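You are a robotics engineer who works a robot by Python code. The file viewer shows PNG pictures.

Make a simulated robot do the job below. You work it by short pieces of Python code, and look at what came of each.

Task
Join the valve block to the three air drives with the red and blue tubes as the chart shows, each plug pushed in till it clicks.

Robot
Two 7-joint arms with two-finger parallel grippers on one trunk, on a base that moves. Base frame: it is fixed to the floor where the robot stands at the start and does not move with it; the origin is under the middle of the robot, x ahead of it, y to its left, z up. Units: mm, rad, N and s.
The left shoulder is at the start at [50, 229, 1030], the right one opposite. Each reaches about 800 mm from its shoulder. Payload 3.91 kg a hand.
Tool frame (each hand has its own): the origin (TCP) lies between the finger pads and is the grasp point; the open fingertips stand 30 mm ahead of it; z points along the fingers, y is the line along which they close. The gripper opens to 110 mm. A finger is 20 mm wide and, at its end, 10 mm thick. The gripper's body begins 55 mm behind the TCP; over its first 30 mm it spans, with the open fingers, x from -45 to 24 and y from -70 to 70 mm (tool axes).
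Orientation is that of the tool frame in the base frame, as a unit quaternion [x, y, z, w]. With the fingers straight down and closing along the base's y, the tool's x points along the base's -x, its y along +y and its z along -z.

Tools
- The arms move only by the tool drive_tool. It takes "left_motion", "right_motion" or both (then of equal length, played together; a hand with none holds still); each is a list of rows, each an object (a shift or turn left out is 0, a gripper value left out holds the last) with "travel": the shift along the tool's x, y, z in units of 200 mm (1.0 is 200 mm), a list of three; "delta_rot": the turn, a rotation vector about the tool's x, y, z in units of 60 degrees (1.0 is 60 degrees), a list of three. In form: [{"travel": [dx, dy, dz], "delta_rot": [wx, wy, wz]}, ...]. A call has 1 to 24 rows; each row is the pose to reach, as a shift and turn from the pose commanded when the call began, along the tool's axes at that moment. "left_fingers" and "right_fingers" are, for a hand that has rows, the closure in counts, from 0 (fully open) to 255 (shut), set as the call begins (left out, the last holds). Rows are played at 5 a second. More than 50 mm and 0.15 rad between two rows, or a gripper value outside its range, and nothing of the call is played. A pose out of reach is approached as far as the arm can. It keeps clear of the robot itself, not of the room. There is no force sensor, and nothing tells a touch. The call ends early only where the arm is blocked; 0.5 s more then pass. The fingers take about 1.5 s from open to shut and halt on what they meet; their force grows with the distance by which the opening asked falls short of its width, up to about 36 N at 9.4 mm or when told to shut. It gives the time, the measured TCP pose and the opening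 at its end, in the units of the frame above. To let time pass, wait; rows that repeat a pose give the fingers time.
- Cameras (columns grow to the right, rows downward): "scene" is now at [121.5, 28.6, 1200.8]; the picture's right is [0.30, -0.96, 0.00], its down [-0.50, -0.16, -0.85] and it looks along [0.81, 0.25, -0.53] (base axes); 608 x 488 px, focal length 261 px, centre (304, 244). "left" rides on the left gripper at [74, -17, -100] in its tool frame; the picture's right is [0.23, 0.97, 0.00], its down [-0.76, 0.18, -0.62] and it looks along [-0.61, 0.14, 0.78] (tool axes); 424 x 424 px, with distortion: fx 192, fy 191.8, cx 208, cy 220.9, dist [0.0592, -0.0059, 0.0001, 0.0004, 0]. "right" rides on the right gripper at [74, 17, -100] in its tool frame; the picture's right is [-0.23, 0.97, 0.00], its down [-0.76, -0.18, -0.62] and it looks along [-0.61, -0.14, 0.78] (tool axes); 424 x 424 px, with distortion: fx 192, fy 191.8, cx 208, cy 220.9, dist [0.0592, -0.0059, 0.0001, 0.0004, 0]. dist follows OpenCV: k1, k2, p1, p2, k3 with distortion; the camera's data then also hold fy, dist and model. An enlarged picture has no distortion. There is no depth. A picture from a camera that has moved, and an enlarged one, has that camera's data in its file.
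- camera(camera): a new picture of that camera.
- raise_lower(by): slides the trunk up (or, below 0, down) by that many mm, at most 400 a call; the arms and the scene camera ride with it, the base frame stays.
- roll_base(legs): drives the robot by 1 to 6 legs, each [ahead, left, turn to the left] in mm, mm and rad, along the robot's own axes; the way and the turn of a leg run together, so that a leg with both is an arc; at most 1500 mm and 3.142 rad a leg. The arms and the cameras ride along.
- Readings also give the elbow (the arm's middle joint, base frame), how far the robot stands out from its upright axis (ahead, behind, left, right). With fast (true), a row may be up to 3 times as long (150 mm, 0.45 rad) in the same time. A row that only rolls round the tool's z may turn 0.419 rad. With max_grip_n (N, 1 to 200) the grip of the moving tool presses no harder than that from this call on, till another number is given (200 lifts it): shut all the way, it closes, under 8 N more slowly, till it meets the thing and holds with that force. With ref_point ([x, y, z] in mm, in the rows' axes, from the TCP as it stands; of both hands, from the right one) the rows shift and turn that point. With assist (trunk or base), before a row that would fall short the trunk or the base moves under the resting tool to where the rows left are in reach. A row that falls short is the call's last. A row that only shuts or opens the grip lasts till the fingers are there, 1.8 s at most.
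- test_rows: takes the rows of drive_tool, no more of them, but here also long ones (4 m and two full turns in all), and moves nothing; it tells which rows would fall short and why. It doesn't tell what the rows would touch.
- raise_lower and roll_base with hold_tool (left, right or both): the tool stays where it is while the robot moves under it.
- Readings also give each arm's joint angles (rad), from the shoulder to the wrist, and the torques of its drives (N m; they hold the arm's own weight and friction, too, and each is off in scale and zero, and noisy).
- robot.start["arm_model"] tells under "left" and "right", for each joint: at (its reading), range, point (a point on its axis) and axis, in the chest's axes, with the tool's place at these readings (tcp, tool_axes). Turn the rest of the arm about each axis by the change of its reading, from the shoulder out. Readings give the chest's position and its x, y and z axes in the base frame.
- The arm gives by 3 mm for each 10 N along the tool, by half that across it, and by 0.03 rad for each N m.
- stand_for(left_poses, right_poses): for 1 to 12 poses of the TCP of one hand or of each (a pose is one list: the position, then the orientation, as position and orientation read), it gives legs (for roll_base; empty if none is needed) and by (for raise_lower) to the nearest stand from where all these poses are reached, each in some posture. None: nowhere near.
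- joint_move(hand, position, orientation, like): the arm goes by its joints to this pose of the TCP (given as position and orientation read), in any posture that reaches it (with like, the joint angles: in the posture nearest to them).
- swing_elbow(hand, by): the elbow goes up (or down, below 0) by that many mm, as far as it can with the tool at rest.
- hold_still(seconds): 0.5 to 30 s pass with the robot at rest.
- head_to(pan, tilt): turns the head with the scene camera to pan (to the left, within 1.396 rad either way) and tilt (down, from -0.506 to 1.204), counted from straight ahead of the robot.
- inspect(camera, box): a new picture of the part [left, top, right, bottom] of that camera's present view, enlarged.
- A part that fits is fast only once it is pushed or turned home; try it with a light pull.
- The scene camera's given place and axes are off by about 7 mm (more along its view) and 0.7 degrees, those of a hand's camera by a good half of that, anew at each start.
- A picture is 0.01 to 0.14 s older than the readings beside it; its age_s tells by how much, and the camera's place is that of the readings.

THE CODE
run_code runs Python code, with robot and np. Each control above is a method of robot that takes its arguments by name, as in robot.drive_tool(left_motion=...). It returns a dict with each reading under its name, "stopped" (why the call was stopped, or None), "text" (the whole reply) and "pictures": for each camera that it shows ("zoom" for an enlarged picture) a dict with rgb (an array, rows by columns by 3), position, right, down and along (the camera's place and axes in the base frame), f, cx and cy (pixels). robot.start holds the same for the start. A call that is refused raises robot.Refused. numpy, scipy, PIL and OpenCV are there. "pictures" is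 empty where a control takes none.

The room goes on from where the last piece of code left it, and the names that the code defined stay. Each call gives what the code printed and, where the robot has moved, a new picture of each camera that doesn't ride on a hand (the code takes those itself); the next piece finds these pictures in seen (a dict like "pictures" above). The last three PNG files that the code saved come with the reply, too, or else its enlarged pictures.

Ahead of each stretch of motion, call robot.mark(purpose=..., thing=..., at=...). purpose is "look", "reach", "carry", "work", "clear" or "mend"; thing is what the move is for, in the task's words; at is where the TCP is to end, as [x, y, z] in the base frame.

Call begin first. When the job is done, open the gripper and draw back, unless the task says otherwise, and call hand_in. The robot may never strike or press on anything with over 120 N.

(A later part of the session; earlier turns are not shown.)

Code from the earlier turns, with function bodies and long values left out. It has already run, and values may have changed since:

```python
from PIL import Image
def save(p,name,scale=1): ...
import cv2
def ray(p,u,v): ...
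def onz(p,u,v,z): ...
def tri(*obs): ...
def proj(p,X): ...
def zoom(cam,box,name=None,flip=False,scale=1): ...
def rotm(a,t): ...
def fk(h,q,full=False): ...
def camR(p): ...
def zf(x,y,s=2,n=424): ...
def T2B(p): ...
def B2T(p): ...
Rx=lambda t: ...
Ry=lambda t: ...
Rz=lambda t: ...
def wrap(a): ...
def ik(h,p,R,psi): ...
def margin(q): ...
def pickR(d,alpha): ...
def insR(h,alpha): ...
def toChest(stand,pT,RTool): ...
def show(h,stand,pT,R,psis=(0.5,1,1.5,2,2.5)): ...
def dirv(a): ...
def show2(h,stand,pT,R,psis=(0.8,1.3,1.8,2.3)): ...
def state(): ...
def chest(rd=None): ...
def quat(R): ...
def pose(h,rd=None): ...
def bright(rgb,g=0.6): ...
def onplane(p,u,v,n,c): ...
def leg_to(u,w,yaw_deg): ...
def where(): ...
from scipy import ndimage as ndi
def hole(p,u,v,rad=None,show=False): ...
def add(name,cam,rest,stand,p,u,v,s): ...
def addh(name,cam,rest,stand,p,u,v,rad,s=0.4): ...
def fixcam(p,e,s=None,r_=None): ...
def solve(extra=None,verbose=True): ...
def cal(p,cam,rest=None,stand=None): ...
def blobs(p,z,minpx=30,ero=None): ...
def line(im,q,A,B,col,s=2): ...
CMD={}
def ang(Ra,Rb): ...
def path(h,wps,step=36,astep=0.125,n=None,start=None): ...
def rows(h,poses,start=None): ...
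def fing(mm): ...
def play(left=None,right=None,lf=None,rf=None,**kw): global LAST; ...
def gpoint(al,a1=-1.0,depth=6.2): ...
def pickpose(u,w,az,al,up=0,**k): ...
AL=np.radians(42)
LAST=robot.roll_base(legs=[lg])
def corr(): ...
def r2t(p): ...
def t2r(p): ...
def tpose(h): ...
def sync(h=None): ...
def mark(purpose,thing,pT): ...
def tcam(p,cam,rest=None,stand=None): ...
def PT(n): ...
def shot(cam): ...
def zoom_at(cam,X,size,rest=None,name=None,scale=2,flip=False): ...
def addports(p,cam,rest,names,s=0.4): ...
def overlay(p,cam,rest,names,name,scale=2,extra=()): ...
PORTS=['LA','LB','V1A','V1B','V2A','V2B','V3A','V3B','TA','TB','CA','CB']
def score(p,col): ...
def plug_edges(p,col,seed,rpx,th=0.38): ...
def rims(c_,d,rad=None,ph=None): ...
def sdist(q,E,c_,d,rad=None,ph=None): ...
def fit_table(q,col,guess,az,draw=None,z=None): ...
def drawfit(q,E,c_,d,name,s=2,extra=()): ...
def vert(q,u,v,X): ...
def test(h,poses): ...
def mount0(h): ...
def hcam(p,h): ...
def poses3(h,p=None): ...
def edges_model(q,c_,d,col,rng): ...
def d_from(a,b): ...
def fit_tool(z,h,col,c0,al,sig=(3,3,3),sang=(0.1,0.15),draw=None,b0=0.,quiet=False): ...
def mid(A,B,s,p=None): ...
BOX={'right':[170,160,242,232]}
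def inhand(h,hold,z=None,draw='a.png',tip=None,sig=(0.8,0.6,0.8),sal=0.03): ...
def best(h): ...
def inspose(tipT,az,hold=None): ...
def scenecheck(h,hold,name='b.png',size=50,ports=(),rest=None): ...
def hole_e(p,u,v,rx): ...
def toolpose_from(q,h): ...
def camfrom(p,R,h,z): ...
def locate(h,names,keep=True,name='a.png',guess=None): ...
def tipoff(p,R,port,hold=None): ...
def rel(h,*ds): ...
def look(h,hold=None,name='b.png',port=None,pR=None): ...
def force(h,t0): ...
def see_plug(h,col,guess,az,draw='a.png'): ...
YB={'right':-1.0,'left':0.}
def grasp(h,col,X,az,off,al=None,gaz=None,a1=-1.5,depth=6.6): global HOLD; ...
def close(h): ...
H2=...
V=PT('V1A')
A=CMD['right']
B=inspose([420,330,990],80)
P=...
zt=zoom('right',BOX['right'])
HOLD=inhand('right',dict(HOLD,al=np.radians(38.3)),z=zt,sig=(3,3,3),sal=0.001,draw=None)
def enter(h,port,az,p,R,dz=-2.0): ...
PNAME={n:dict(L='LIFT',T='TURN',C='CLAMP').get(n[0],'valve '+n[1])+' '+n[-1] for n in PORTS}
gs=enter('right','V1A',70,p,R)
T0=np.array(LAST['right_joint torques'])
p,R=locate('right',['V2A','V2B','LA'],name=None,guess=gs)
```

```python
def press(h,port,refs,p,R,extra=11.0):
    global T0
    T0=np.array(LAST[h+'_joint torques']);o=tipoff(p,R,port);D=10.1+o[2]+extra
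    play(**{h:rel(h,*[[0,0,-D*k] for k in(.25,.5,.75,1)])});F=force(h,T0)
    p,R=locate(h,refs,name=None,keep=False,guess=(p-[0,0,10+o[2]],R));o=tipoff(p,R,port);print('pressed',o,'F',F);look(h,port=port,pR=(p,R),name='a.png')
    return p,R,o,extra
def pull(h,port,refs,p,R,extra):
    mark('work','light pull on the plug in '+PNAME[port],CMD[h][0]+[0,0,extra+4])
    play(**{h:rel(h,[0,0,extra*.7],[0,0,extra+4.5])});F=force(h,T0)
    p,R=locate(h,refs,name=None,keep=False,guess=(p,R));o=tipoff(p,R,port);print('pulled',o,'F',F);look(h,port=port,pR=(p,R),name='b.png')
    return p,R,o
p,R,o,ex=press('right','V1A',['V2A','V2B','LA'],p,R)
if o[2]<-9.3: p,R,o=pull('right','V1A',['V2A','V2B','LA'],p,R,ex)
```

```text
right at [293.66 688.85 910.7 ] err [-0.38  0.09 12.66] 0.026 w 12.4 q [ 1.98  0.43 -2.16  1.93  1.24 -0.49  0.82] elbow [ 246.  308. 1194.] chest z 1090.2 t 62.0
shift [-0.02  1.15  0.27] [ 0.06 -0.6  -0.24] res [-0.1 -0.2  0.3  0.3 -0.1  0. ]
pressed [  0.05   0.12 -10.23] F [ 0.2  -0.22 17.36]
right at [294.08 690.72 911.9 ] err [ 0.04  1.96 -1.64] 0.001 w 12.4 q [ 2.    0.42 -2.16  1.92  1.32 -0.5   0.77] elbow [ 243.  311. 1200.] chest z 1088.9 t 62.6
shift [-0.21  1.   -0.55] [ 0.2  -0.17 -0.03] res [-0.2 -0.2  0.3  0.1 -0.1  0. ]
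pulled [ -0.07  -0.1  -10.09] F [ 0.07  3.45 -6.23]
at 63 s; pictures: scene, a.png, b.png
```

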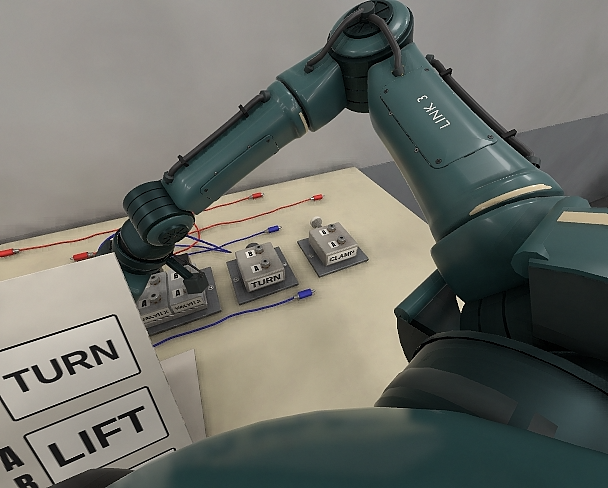

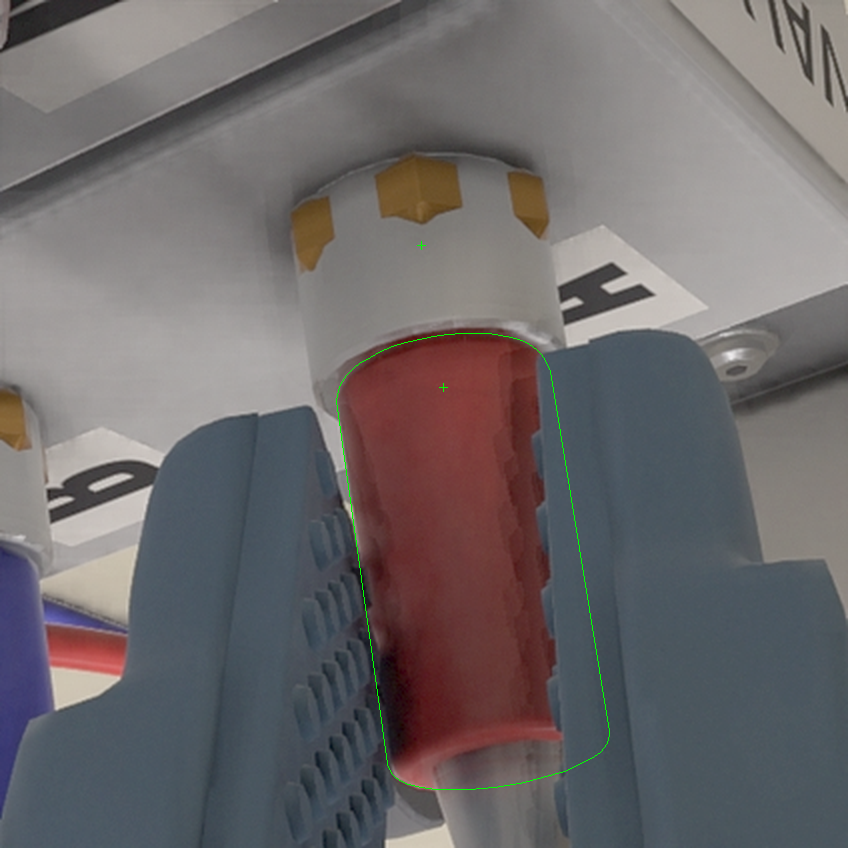

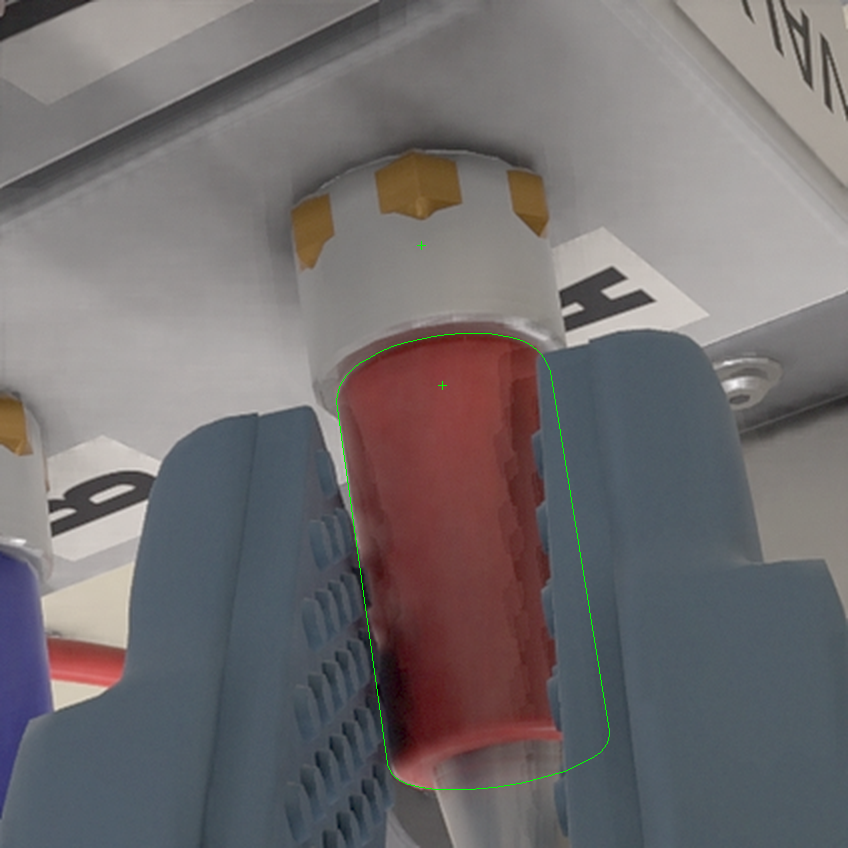

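```python
def release(h,port,dist=45):
    A=CMD[h];back=-A[1][:,2];mark('clear','plug in '+PNAME[port],A[0]+back*dist)
    return [(A[0]-[0,0,2],A[1])]*2+[(A[0]-[0,0,2]+back*k,A[1]) for k in(4,20,dist)]
play(right=release('right','V1A'),rf=30)
A=CMD['right'];g=pickpose(440,340,-90,AL,up=190)
P=path('right',[(A[0]+[-10,-80,50],A[1]),mid(A,g,0.45,[320,430,1050]),g]);print(len(P))
if test('right',P):
    mark('reach','right plug of the second blue tube',pickpose(450,391,-90,AL)[0]);play(right=P)
    S7=zoom_at('scene',[450,620,880],240,name='b.png');R7=shot('right');save(R7,'h.png',2)
```

```text
right at [284.04 661.29 948.1 ] err [-0.3  -1.4   1.18] 0.001 w 30.8 q [ 2.1   0.52 -2.16  2.02  1.43 -0.54  0.69] elbow [ 228.  278. 1222.] chest z 1089.1 t 64.0
16
right at [ 440.06  353.99 1039.7 ] err [ 0.06 -2.61  0.64] 0.006 w 30.8 q [ 2.16  0.44 -2.38  1.26  1.68 -1.91 -0.79] elbow [ 226.  298. 1238.] chest z 1090.4 t 67.5
at 68 s; pictures: scene, b.png, h.png
```

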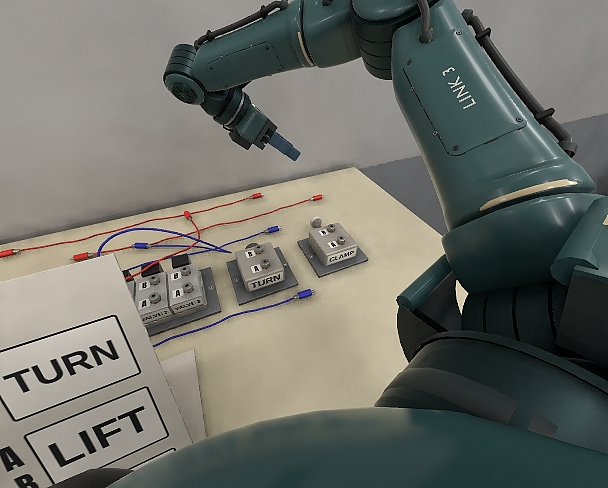

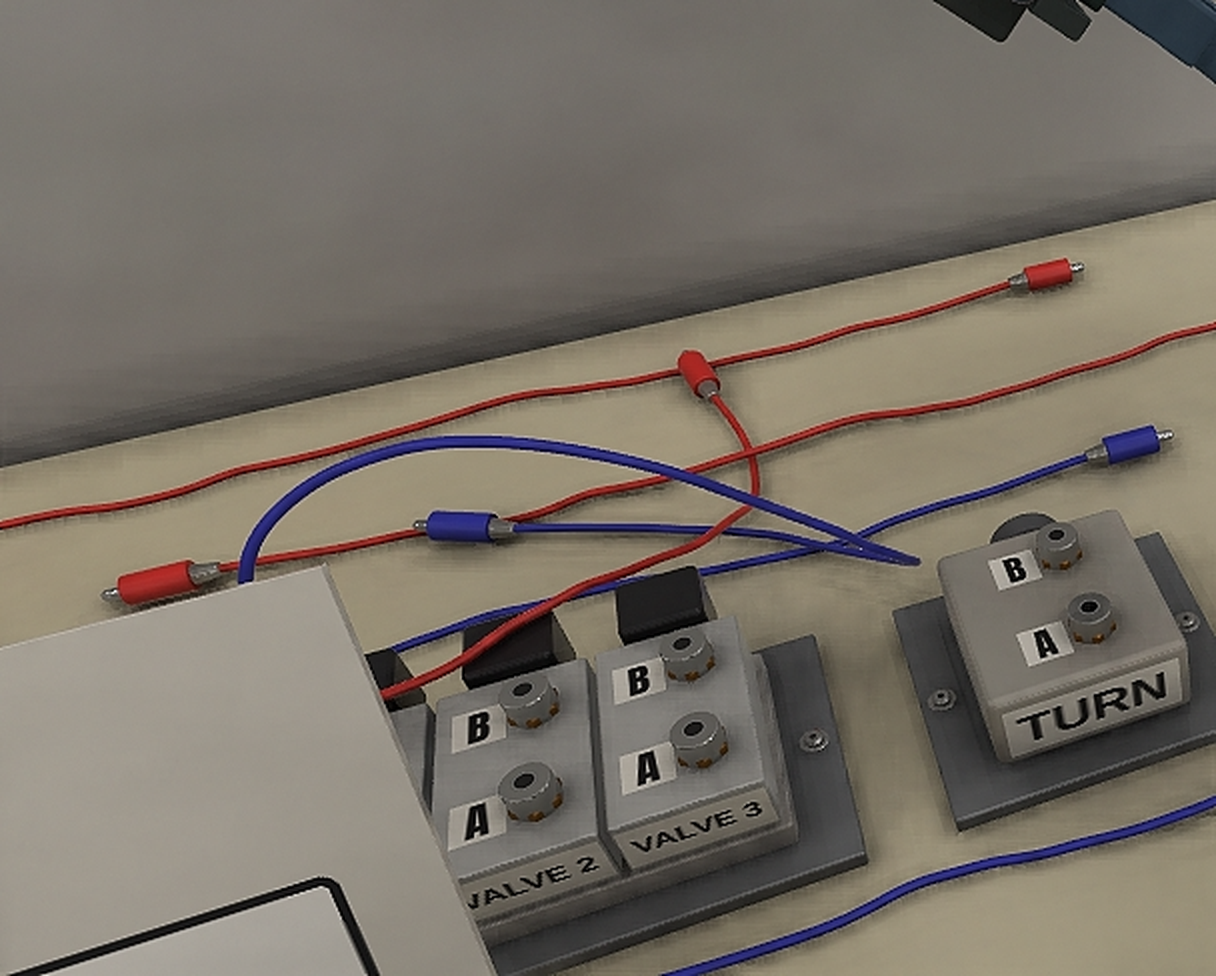

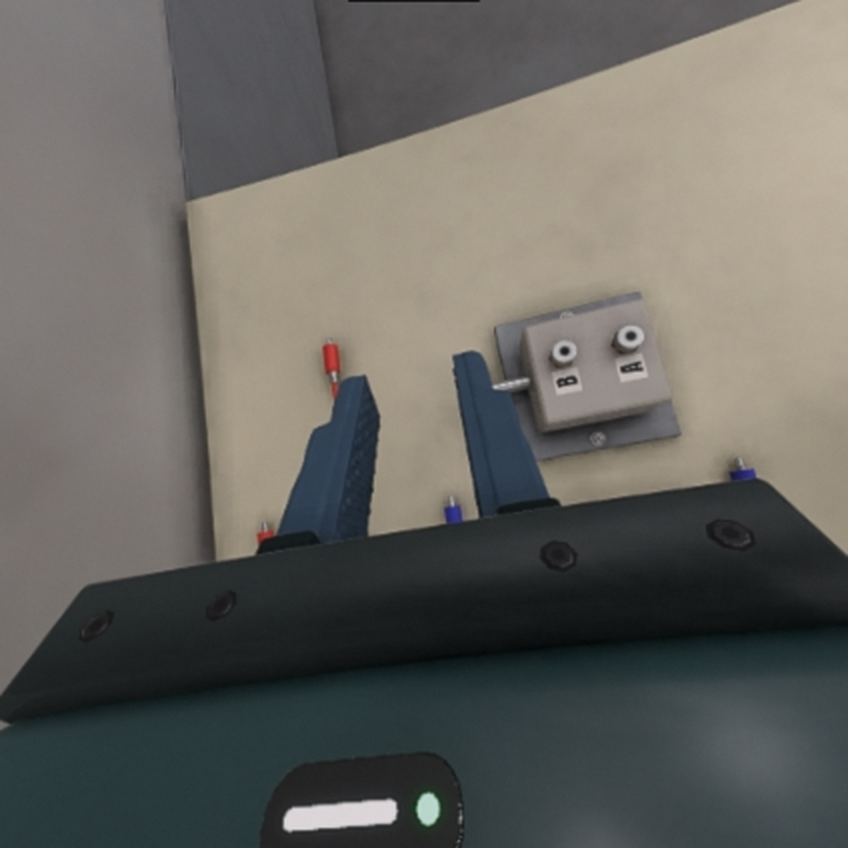

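```python
q=tcam(S7,'scene')
for n,(x_,y_) in dict(Lfer=(513,528),L1=(700,530),L2=(800,541),L3=(860,552),U=(918,562),redL=(698,372),redfer=(716,396),r2=(755,470),r3=(720,533),b2L=(462,526),b3R=(1130,442),r3R=(1048,274)).items():
    print(n,[onz(q,x_/2,y_/2,z_).round().tolist() for z_ in(823,828,850,880)])
for tip in([400,500],[425,490],[450,480]):
    n=np.array([tip[1]-709,346-tip[0],0.]);n/=np.linalg.norm(n)
    print(tip,[onplane(q,x_/2,y_/2,n,n@[346,709,0]).round().astype(int).tolist() for x_,y_ in[(245,580),(300,492),(490,441),(650,464),(800,513),(918,562)]])
print('red',[onz(q,x_/2,y_/2,z_).round().tolist() for x_,y_,z_ in[(385,693,885),(460,660,885),(545,606,885),(640,568,850)]])
```

```text
Lfer [[515.0, 677.0, 823.0], [508.0, 675.0, 828.0], [479.0, 667.0, 850.0], [439.0, 656.0, 880.0]]
L1 [[478.0, 596.0, 823.0], [471.0, 595.0, 828.0], [444.0, 592.0, 850.0], [407.0, 586.0, 880.0]]
L2 [[451.0, 554.0, 823.0], [445.0, 554.0, 828.0], [419.0, 552.0, 850.0], [383.0, 550.0, 880.0]]
L3 [[432.0, 530.0, 823.0], [426.0, 530.0, 828.0], [401.0, 529.0, 850.0], [367.0, 529.0, 880.0]]
U [[414.0, 507.0, 823.0], [409.0, 507.0, 828.0], [385.0, 508.0, 850.0], [352.0, 509.0, 880.0]]
redL [[609.0, 585.0, 823.0], [601.0, 584.0, 828.0], [567.0, 581.0, 850.0], [520.0, 576.0, 880.0]]
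redfer [[583.0, 578.0, 823.0], [575.0, 577.0, 828.0], [542.0, 575.0, 850.0], [498.0, 571.0, 880.0]]
r2 [[512.0, 567.0, 823.0], [505.0, 566.0, 828.0], [476.0, 564.0, 850.0], [436.0, 561.0, 880.0]]
r3 [[472.0, 588.0, 823.0], [465.0, 587.0, 828.0], [438.0, 584.0, 850.0], [402.0, 579.0, 880.0]]
b2L [[526.0, 699.0, 823.0], [519.0, 697.0, 828.0], [490.0, 688.0, 850.0], [449.0, 675.0, 880.0]]
b3R [[457.0, 390.0, 823.0], [451.0, 392.0, 828.0], [425.0, 399.0, 850.0], [389.0, 408.0, 880.0]]
r3R [[626.0, 385.0, 823.0], [618.0, 386.0, 828.0], [583.0, 394.0, 850.0], [535.0, 403.0, 880.0]]
[400, 500] [[347, 706, 955], [353, 681, 978], [366, 630, 971], [377, 589, 939], [388, 547, 890], [398, 507, 838]]
[425, 490] [[347, 706, 955], [356, 682, 976], [374, 632, 966], [389, 591, 931], [404, 548, 877], [419, 507, 819]]
[450, 480] [[347, 706, 955], [358, 683, 975], [380, 633, 962], [399, 592, 923], [419, 548, 865], [438, 506, 801]]
red [[357.0, 697.0, 885.0], [364.0, 672.0, 885.0], [380.0, 643.0, 885.0], [430.0, 617.0, 850.0]]
at 68 s; pictures: none, as the robot has not moved
```

```python
g=pickpose(450.5,392,-92,AL,up=45)
P=path('right',[g]);assert test('right',P);play(right=P)
X,az,off=see_plug('right','blue',(450.5,392),-90)
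res=grasp('right','blue',X,az,off)
def inhand2(h,hold,draw='b.png',apex=None,sig=(1.0,0.7,1.0)):
    """grip fit with the pin's apex (display px, 2x), found along the axis if not given"""
    z=zoom(h,BOX[h]);q=hcam(z,h);H=inhand(h,hold,z=z,draw=None,sig=sig,sal=0.05)
    if apex is None:
        img=ndi.gaussian_filter(z['rgb'].astype(float),(0.8,0.8,0));a,b=proj(q,[H['tip'],H['c']]);t=(a-b)/np.linalg.norm(a-b);n=np.array([t[1],-t[0]]);s=np.arange(-13,10.01,.25)
        v=np.mean([np.stack([ndi.map_coordinates(img[...,k],[(a[1]+s*t[1]+j*n[1])-.5,(a[0]+s*t[0]+j*n[0])-.5],order=1) for k in range(3)],1) for j in range(-4,5)],0)
        gm=np.linalg.norm(v[6:]-v[:-6],axis=1);i=np.argmax(gm);ap=a+s[i+3]*t;print('apex',ap*2,'contrast %.0f'%gm[i])
    else: ap=np.array(apex)/2
    lo=[]
    for al_ in H['al']+np.radians([-4,0,4]):
        import io,contextlib
        with contextlib.redirect_stdout(io.StringIO()): K=inhand(h,dict(hold,al=al_),z=z,draw=None,sig=sig,sal=0.001)
        a,b=proj(q,[K['c']+22.9*K['d'],K['c']]);lo.append((al_,(ap-a)@(a-b)/np.linalg.norm(a-b)))
    lo=np.array(lo);k=np.polyfit(lo[:,1],lo[:,0],1);al_=float(np.clip(k[1],H['al']-.15,H['al']+.15));al_=0.75*al_+0.25*H['al']
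    K=inhand(h,dict(hold,al=al_),z=z,draw=None,sig=sig,sal=0.001)
    qq=dict(q);qq['rgb']=bright(q['rgb']);im=drawfit(qq,[],K['c'],K['d'],None);cv2.circle(im,tuple(int(round(v)) for v in ap*2),3,(255,0,0),1);Image.fromarray(im).save(draw)
    return K
if res is not None and np.linalg.norm(res[0]-res[1])<2.5:
    close('right');H2=inhand2('right',dict(HOLD))
```

```text
right at [448.8  408.14 893.8 ] err [-2.28 -0.45 -0.26] 0.005 w 30.8 q [ 1.8   0.29 -2.33  1.07  1.64 -1.79 -0.62] elbow [ 263.  353. 1144.] chest z 1090.5 t 69.1
in tool c [-38.69  -0.71  56.48] lean 41.8 side -1.4 tip [-23.56  -1.28  73.4 ] n 191 med|e| 0.19 bias -0.03
plug at [449.3  392.21 827.7 ] -> [449.3  392.21 827.74] az -90.3 pitch -0.1
right at [449.99 409.71 849.1 ] err [-0.32  0.17  0.54] 0.001 w 30.8 q [ 1.68  0.28 -2.28  1.03  1.56 -1.76 -0.61] elbow [ 268.  359. 1112.] chest z 1089.6 t 70.4
in tool c [-3.76 -0.07 29.  ] lean 41.9 side -0.3 tip [11.41 -0.17 45.89] n 179 med|e| 0.17 bias -0.02
depth 5.3 a1 -3.4
at 70 s; pictures: scene, a.png
```

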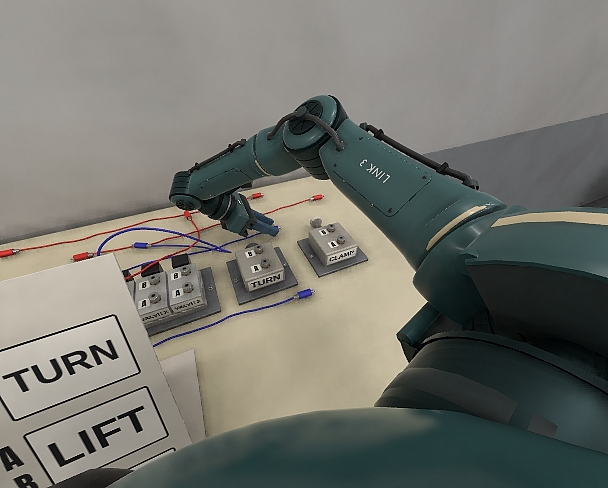

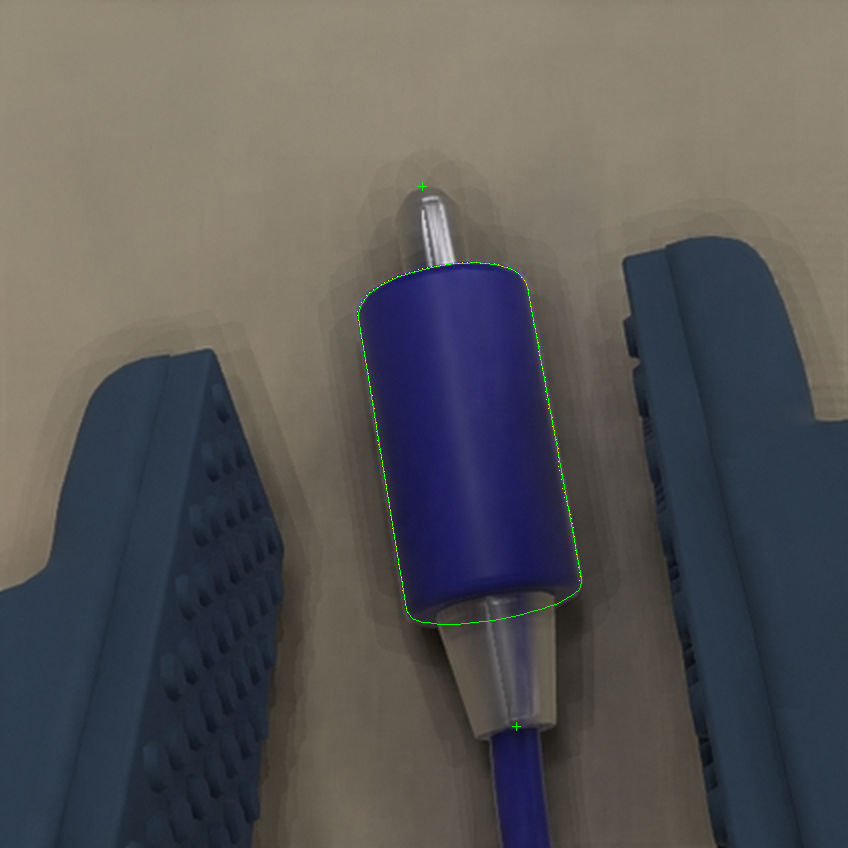

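```python
def settle_close(h,res):
    global HOLD
    c_,gp=res;p0,R0_=CMD[h];dv=(c_-gp)*0.8
    if np.linalg.norm(dv)<1.2: dv=dv*0
    g=(p0+R0_@dv,R0_);play(**{h:[g]*3,h[0]+'f':0})
    HOLD=dict(HOLD,c=(c_-dv*.8)*[1,0,1]+[0,YB[h],0])
settle_close('right',res);H2=inhand2('right',dict(HOLD))
```

```text
right at [451.41 408.94 848.4 ] err [1.85 0.94 0.88] 0.001 w 12.7 q [ 1.68  0.29 -2.28  1.03  1.56 -1.75 -0.61] elbow [ 265.  356. 1110.] chest z 1089.6 t 71.0
in hand c [-4.3  -1.17 27.03] lean 42.7 side 0.4 tip [11.1  -1.01 43.71] n 62 med 0.13 depth 6.2 a1 -1.7
apex [402.15 152.93] contrast 42
in hand c [-4.3  -1.18 26.95] lean 37.8 side -0.3 tip [ 9.63 -1.31 44.87] n 61 med 0.28 depth 6.4 a1 -1.1
at 71 s; pictures: scene, b.png
```

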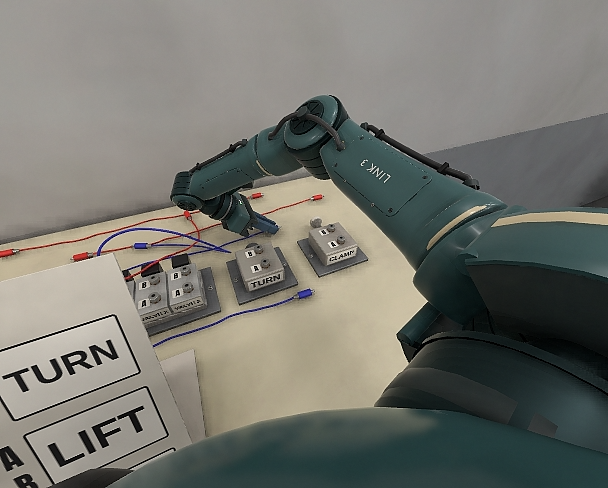

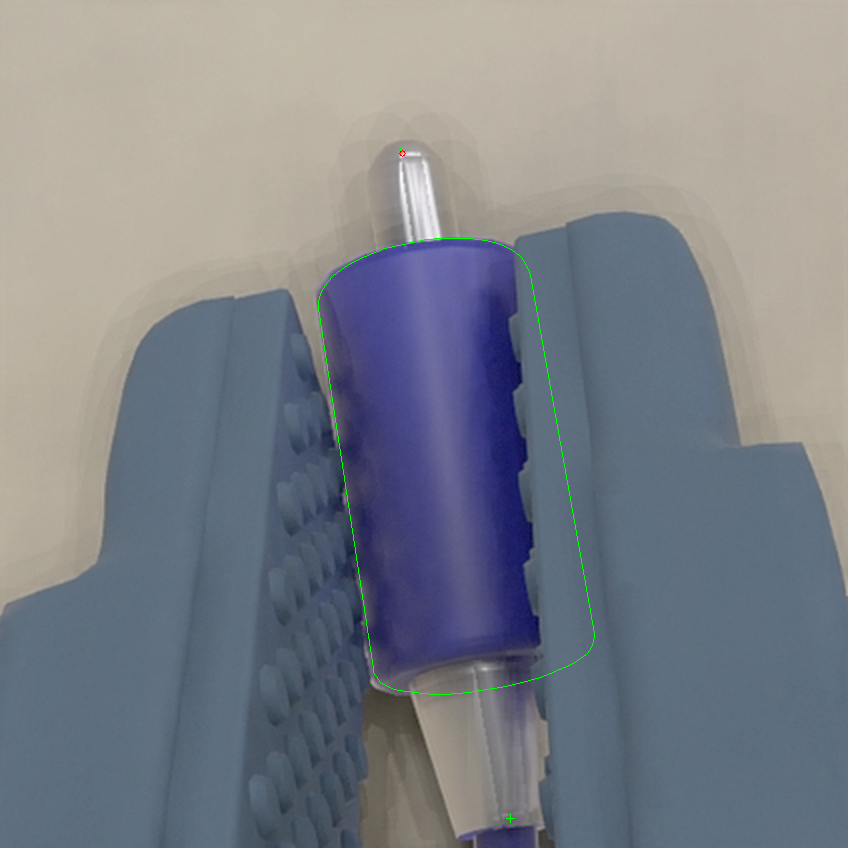

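```python
HOLD=dict(H2,al=AL,b=0.,d=d_from(AL,0))
V=PT('V2B');A=CMD['right'];B=inspose([375,520,985],78)
P=path('right',[(A[0]+[-3,0,40],A[1]),mid(A,B,0.55,[410,440,1000]),B,inspose([345,650,975],75),inspose(V+[0,0,45],75),inspose(V+[0,0,14],75)],step=34);print(len(P))
if test('right',P[:24]):
    mark('carry','second blue tube to valve 2 B',inspose(V-[0,0,10],75)[0]);play(right=P)
    z2=zoom_at('scene',[450,620,880],240,name='c.png')
    H2=inhand2('right',HOLD)
    p,R=locate('right',['V2B','V2A','V3A','V3B']);print(tipoff(p,R,'V2B',H2),R@H2['d'])
```

```text
22
right at [337.53 632.5  933.1 ] err [-1.75 -1.35  0.39] 0.008 w 12.6 q [ 1.82  0.73 -1.93  1.89  1.57 -0.6   0.17] elbow [ 239.  226. 1141.] chest z 1089.9 t 75.8
in hand c [-4.05 -1.13 26.45] lean 42.3 side 0.7 tip [11.22 -0.87 43.24] n 51 med 0.34 depth 6.8 a1 -1.4
apex [402.19 144.47] contrast 11
in hand c [-4.07 -1.15 26.4 ] lean 40.0 side 0.6 tip [10.52 -0.92 43.79] n 51 med 0.37 depth 6.9 a1 -1.1
shift [-0.26  1.72  0.31] [-0.32 -0.31  0.12] res [ 0.4 -0.2 -0.5 -0.1  0.2 -0.   0.   0.4]
[-1.46  0.95 15.22] [ 0.    0.04 -1.  ]
at 76 s; pictures: scene, c.png, b.png, a.png
```

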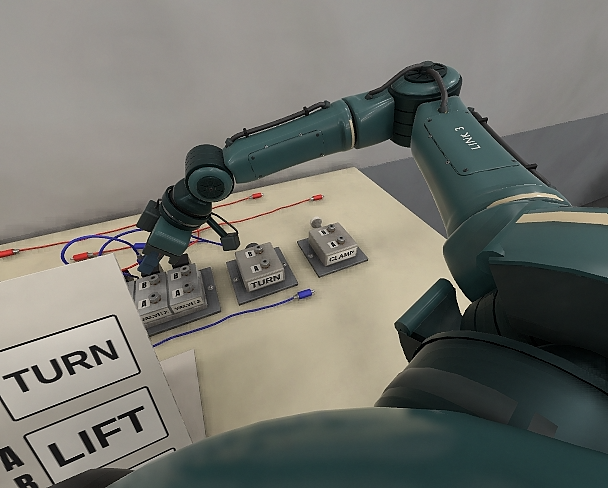

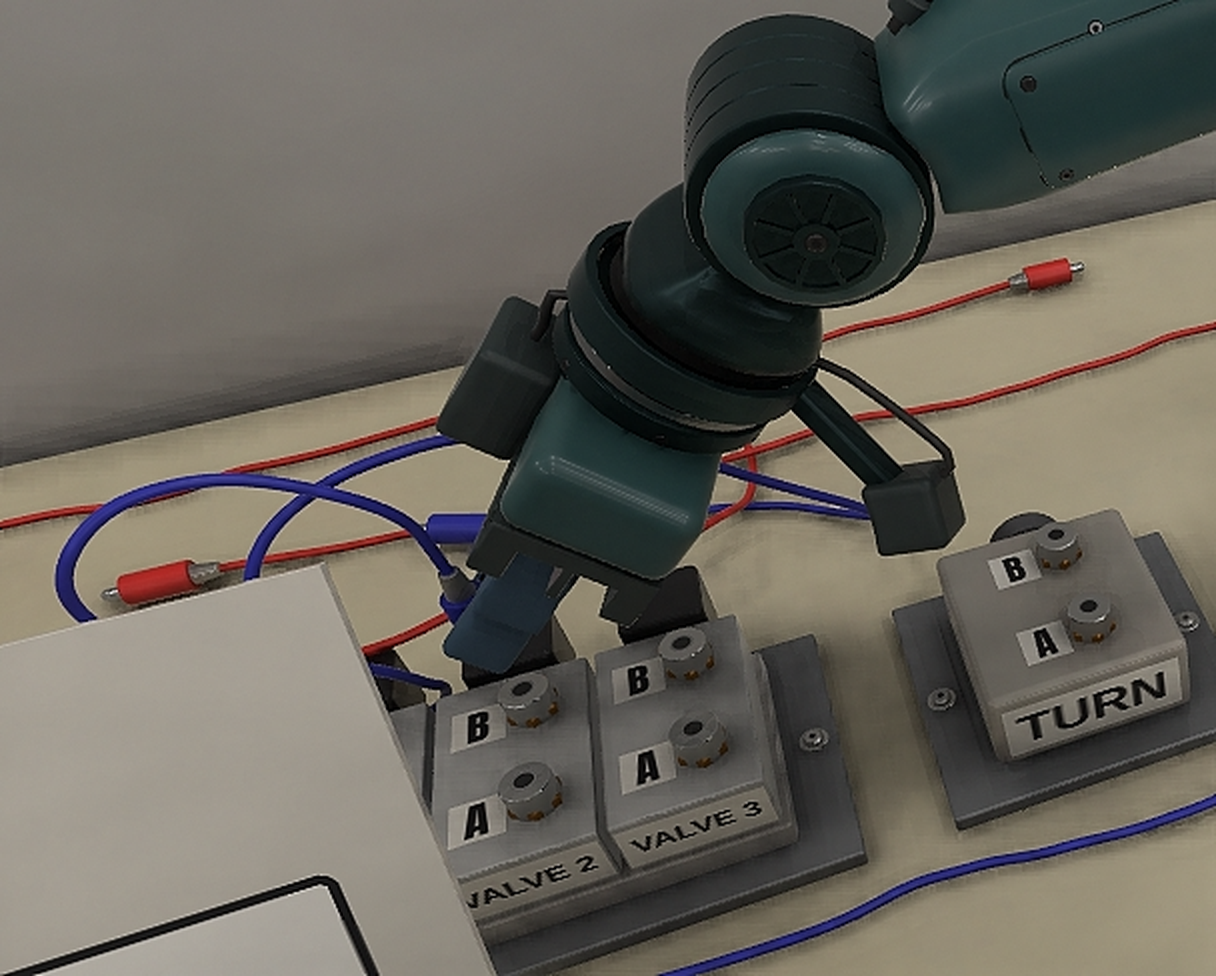

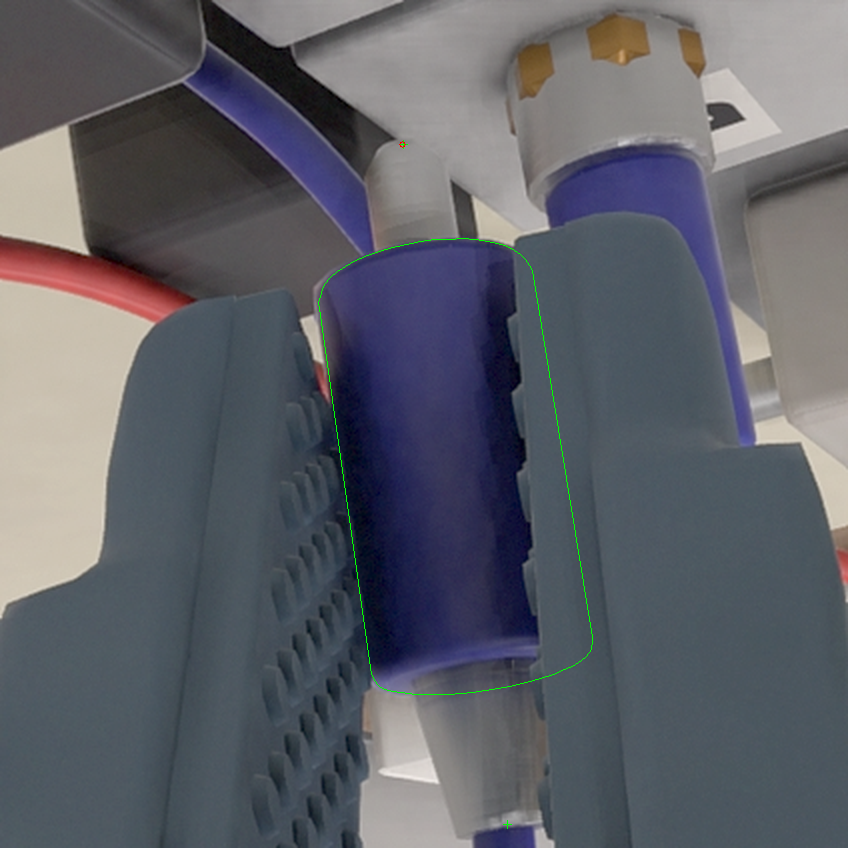

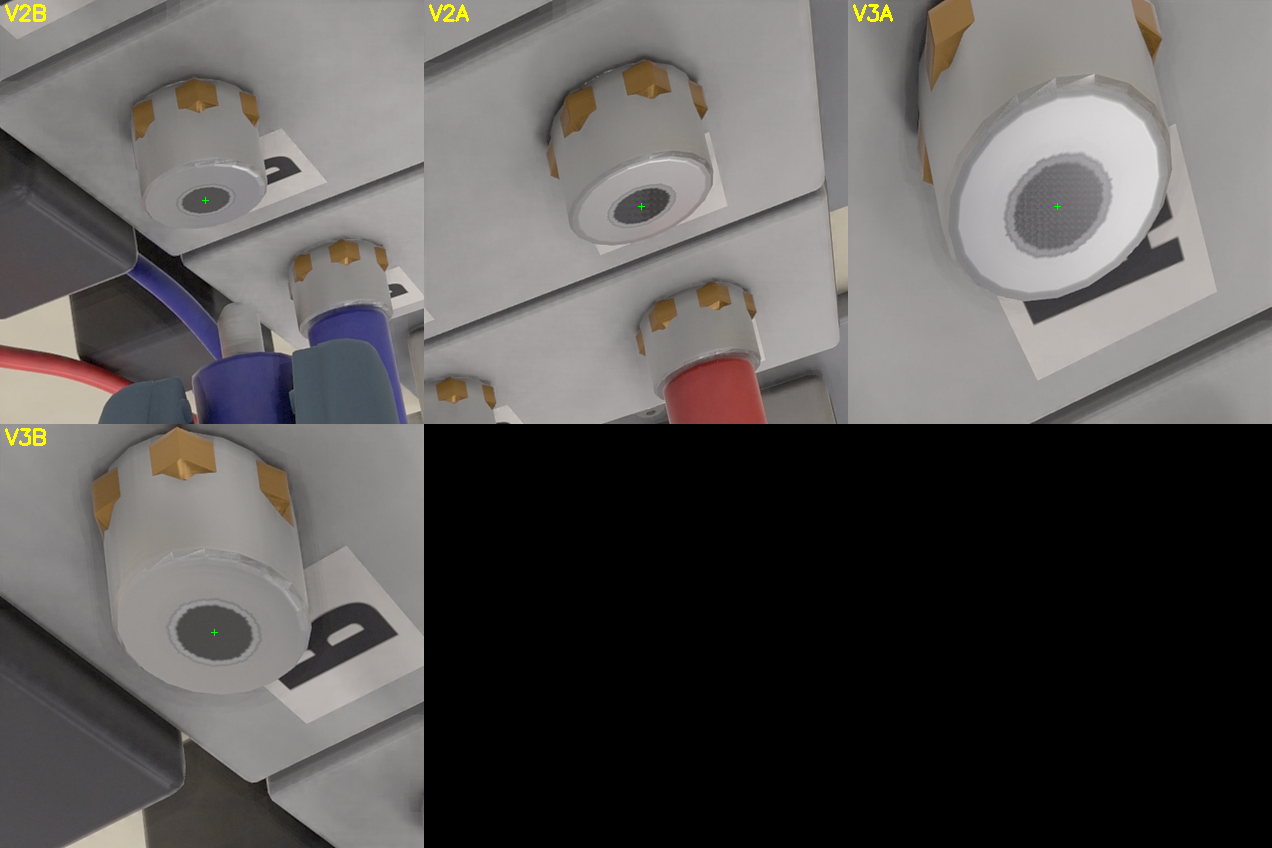

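```python
HOLD=inhand2('right',HOLD,apex=(403,139.5));print(tipoff(p,R,'V2B'))
REF=['V2A','V3A','V3B']
gs=enter('right','V2B',75,p,R)
p,R=locate('right',REF,name=None,guess=gs);print(tipoff(p,R,'V2B'),R@HOLD['d']);look('right',port='V2B',pR=(p,R));
```

```text
in hand c [-4.05 -1.17 26.46] lean 42.4 side 0.9 tip [11.26 -0.81 43.21] n 55 med 0.42 depth 6.8 a1 -1.4
in hand c [-4.07 -1.12 26.45] lean 41.3 side 0.1 tip [10.91 -1.1  43.5 ] n 57 med 0.40 depth 6.8 a1 -1.2
[-1.41  0.44 15.16]
right at [341.88 634.4  917.5 ] err [1.01 0.32 1.6 ] 0.009 w 12.6 q [ 1.79  0.72 -1.94  1.87  1.55 -0.59  0.17] elbow [ 242.  229. 1135.] chest z 1089.9 t 77.1
shift [-1.02  1.17 -0.23] [-0.38 -0.41 -0.46] res [-0.3 -0.2  0.2 -0.1  0.2  0.3]
[ 0.42  0.64 -1.29] [-0.  0. -1.]
at 77 s; pictures: scene, b.png
```

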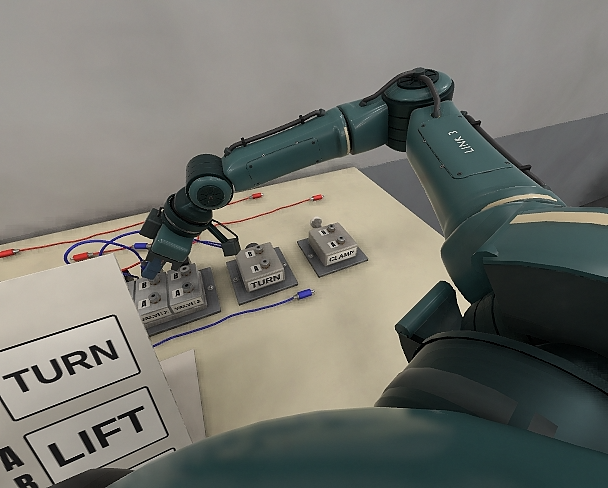

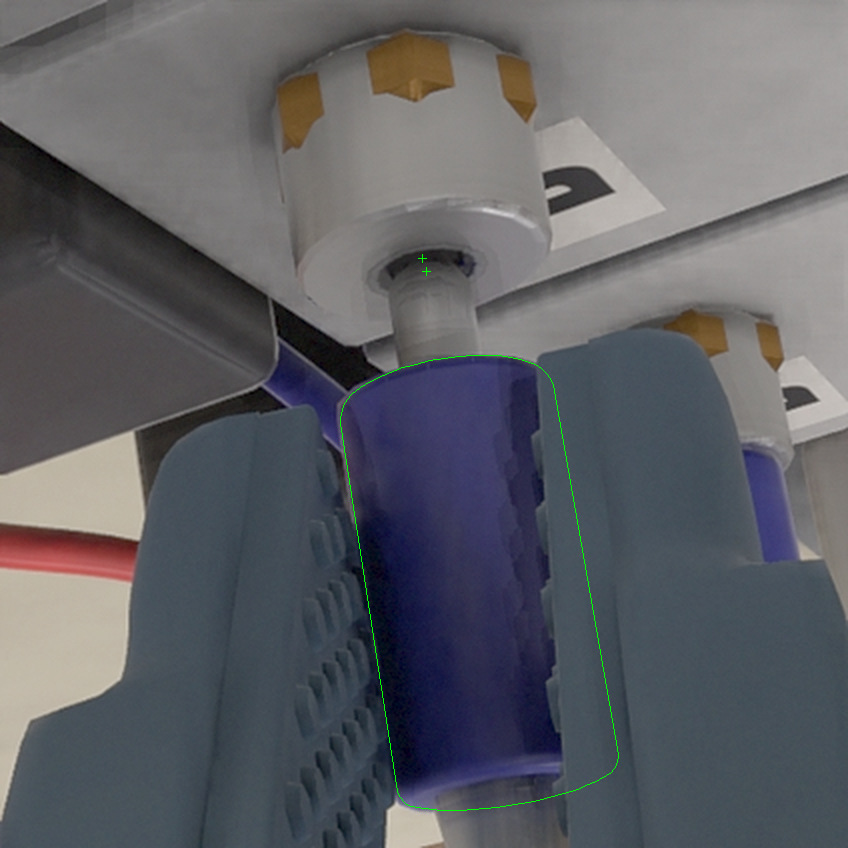

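```python
def press(h,port,refs,p,R,extra=11.0):
    global T0
    T0=np.array(LAST[h+'_joint torques']);o=tipoff(p,R,port);D=10.1+o[2]+extra
    play(**{h:rel(h,*[[-o[0]*.7,-o[1]*.7,-D*k] for k in(.2,.47,.75,1)])});F=force(h,T0)
    p,R=locate(h,refs,name=None,keep=False,guess=(p-o-[0,0,10],R));o=tipoff(p,R,port);print('pressed',o,'F',F);look(h,port=port,pR=(p,R),name='a.png')
    return p,R,o,extra
p,R,o,ex=press('right','V2B',REF,p,R)
if o[2]<-9.3: p,R,o=pull('right','V2B',REF,p,R,ex)
```

```text
right at [340.01 634.72 908.  ] err [-0.57  1.09 11.91] 0.028 w 12.6 q [ 1.76  0.72 -1.95  1.87  1.5  -0.56  0.19] elbow [ 242.  228. 1132.] chest z 1089.7 t 78.2
shift [-0.4   0.72  0.36] [-0.11 -0.16  0.29] res [ 0.1 -0.1 -0.1 -0.   0.1  0.1]
pressed [  0.4    0.72 -10.34] F [-1.05 -1.53 16.3 ]
right at [340.34 634.18 908.4 ] err [-0.23  0.55 -3.19] 0.005 w 12.6 q [ 1.79  0.71 -1.96  1.87  1.54 -0.58  0.18] elbow [ 243.  230. 1133.] chest z 1087.1 t 78.9
shift [-0.19  1.18  0.03] [-0.42 -0.29 -0.14] res [-0.2 -0.2  0.   0.1  0.2  0.1]
pulled [  0.27   0.5  -10.13] F [ 1.99  5.11 -5.83]
at 79 s; pictures: scene, a.png, b.png
```

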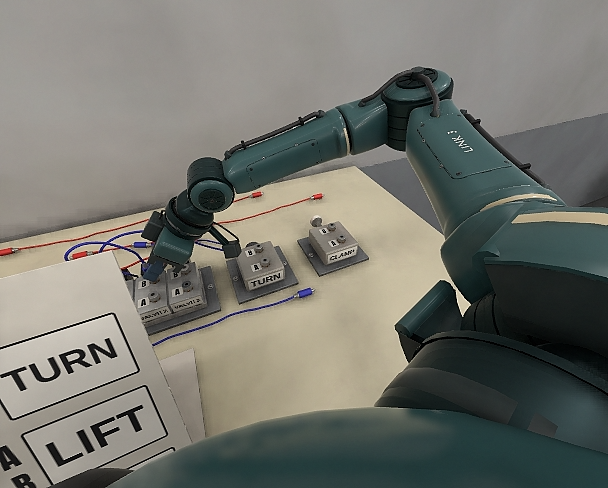

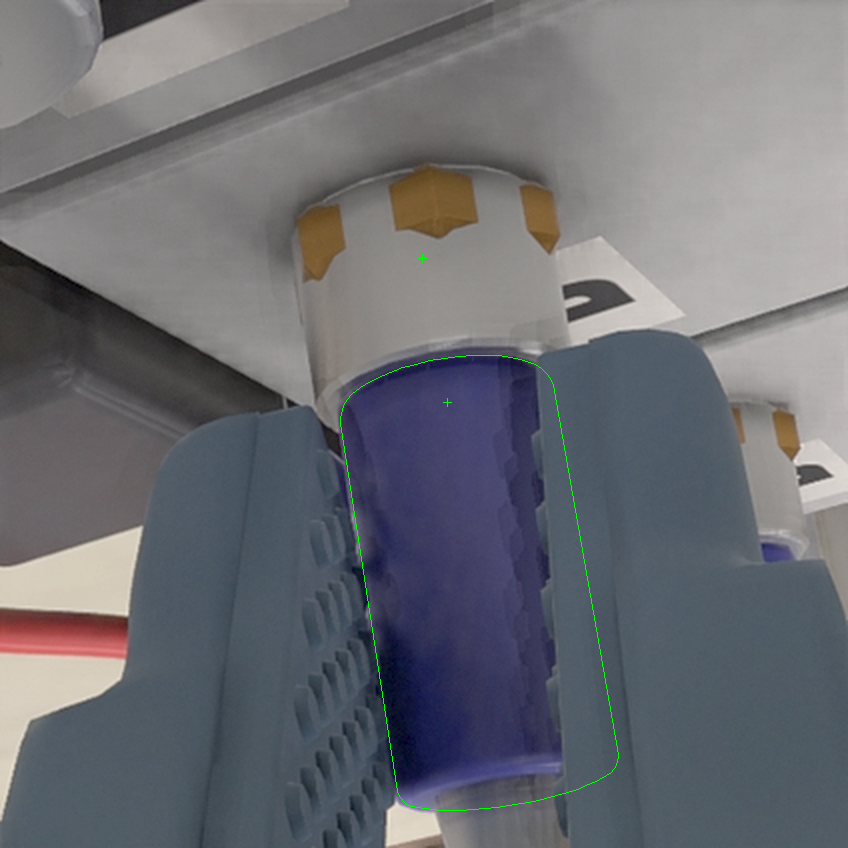

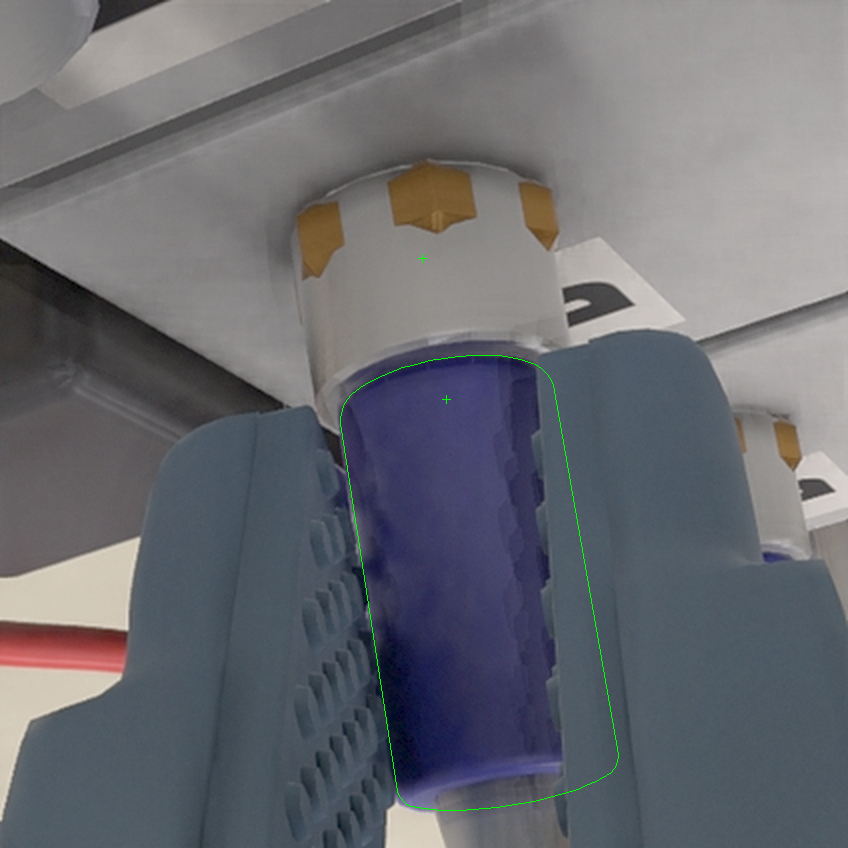

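```python
play(right=release('right','V2B'),rf=30)
A=CMD['right'];g=pickpose(536,226,-84,AL,up=45)
P=path('right',[(A[0]+[-5,-80,45],A[1]),mid(A,g,0.4,[390,390,1030]),mid(A,g,0.85,[490,280,985]),g]);print(len(P))
if test('right',P):
    mark('reach','right plug of the second red tube',pickpose(536,226,-85,AL)[0]);play(right=P)
    S8=zoom_at('scene',[450,620,880],240,name='b.png')
    X,az,off=see_plug('right','red',(536,226),-88)
```

```text
right at [331.32 604.74 943.9 ] err [-1.63 -0.37  0.35] 0.002 w 30.5 q [ 1.86  0.83 -1.92  1.96  1.62 -0.66  0.12] elbow [ 224.  198. 1144.] chest z 1087.5 t 80.4
18
right at [534.08 245.78 894.8 ] err [-0.19  3.27  0.74] 0.008 w 30.5 q [ 1.7   0.57 -2.2   0.86  1.28 -1.6  -1.08] elbow [ 253.  270. 1116.] chest z 1087.1 t 84.4
in tool c [-35.67  -0.09  56.77] lean 42.9 side 7.6 tip [-20.35   2.9   73.25] n 193 med|e| 0.32 bias 0.09
plug at [535.77 227.26 828.94] -> [535.86 227.08 828.11] az -91.8 pitch 0.6
at 84 s; pictures: scene, b.png, a.png
```

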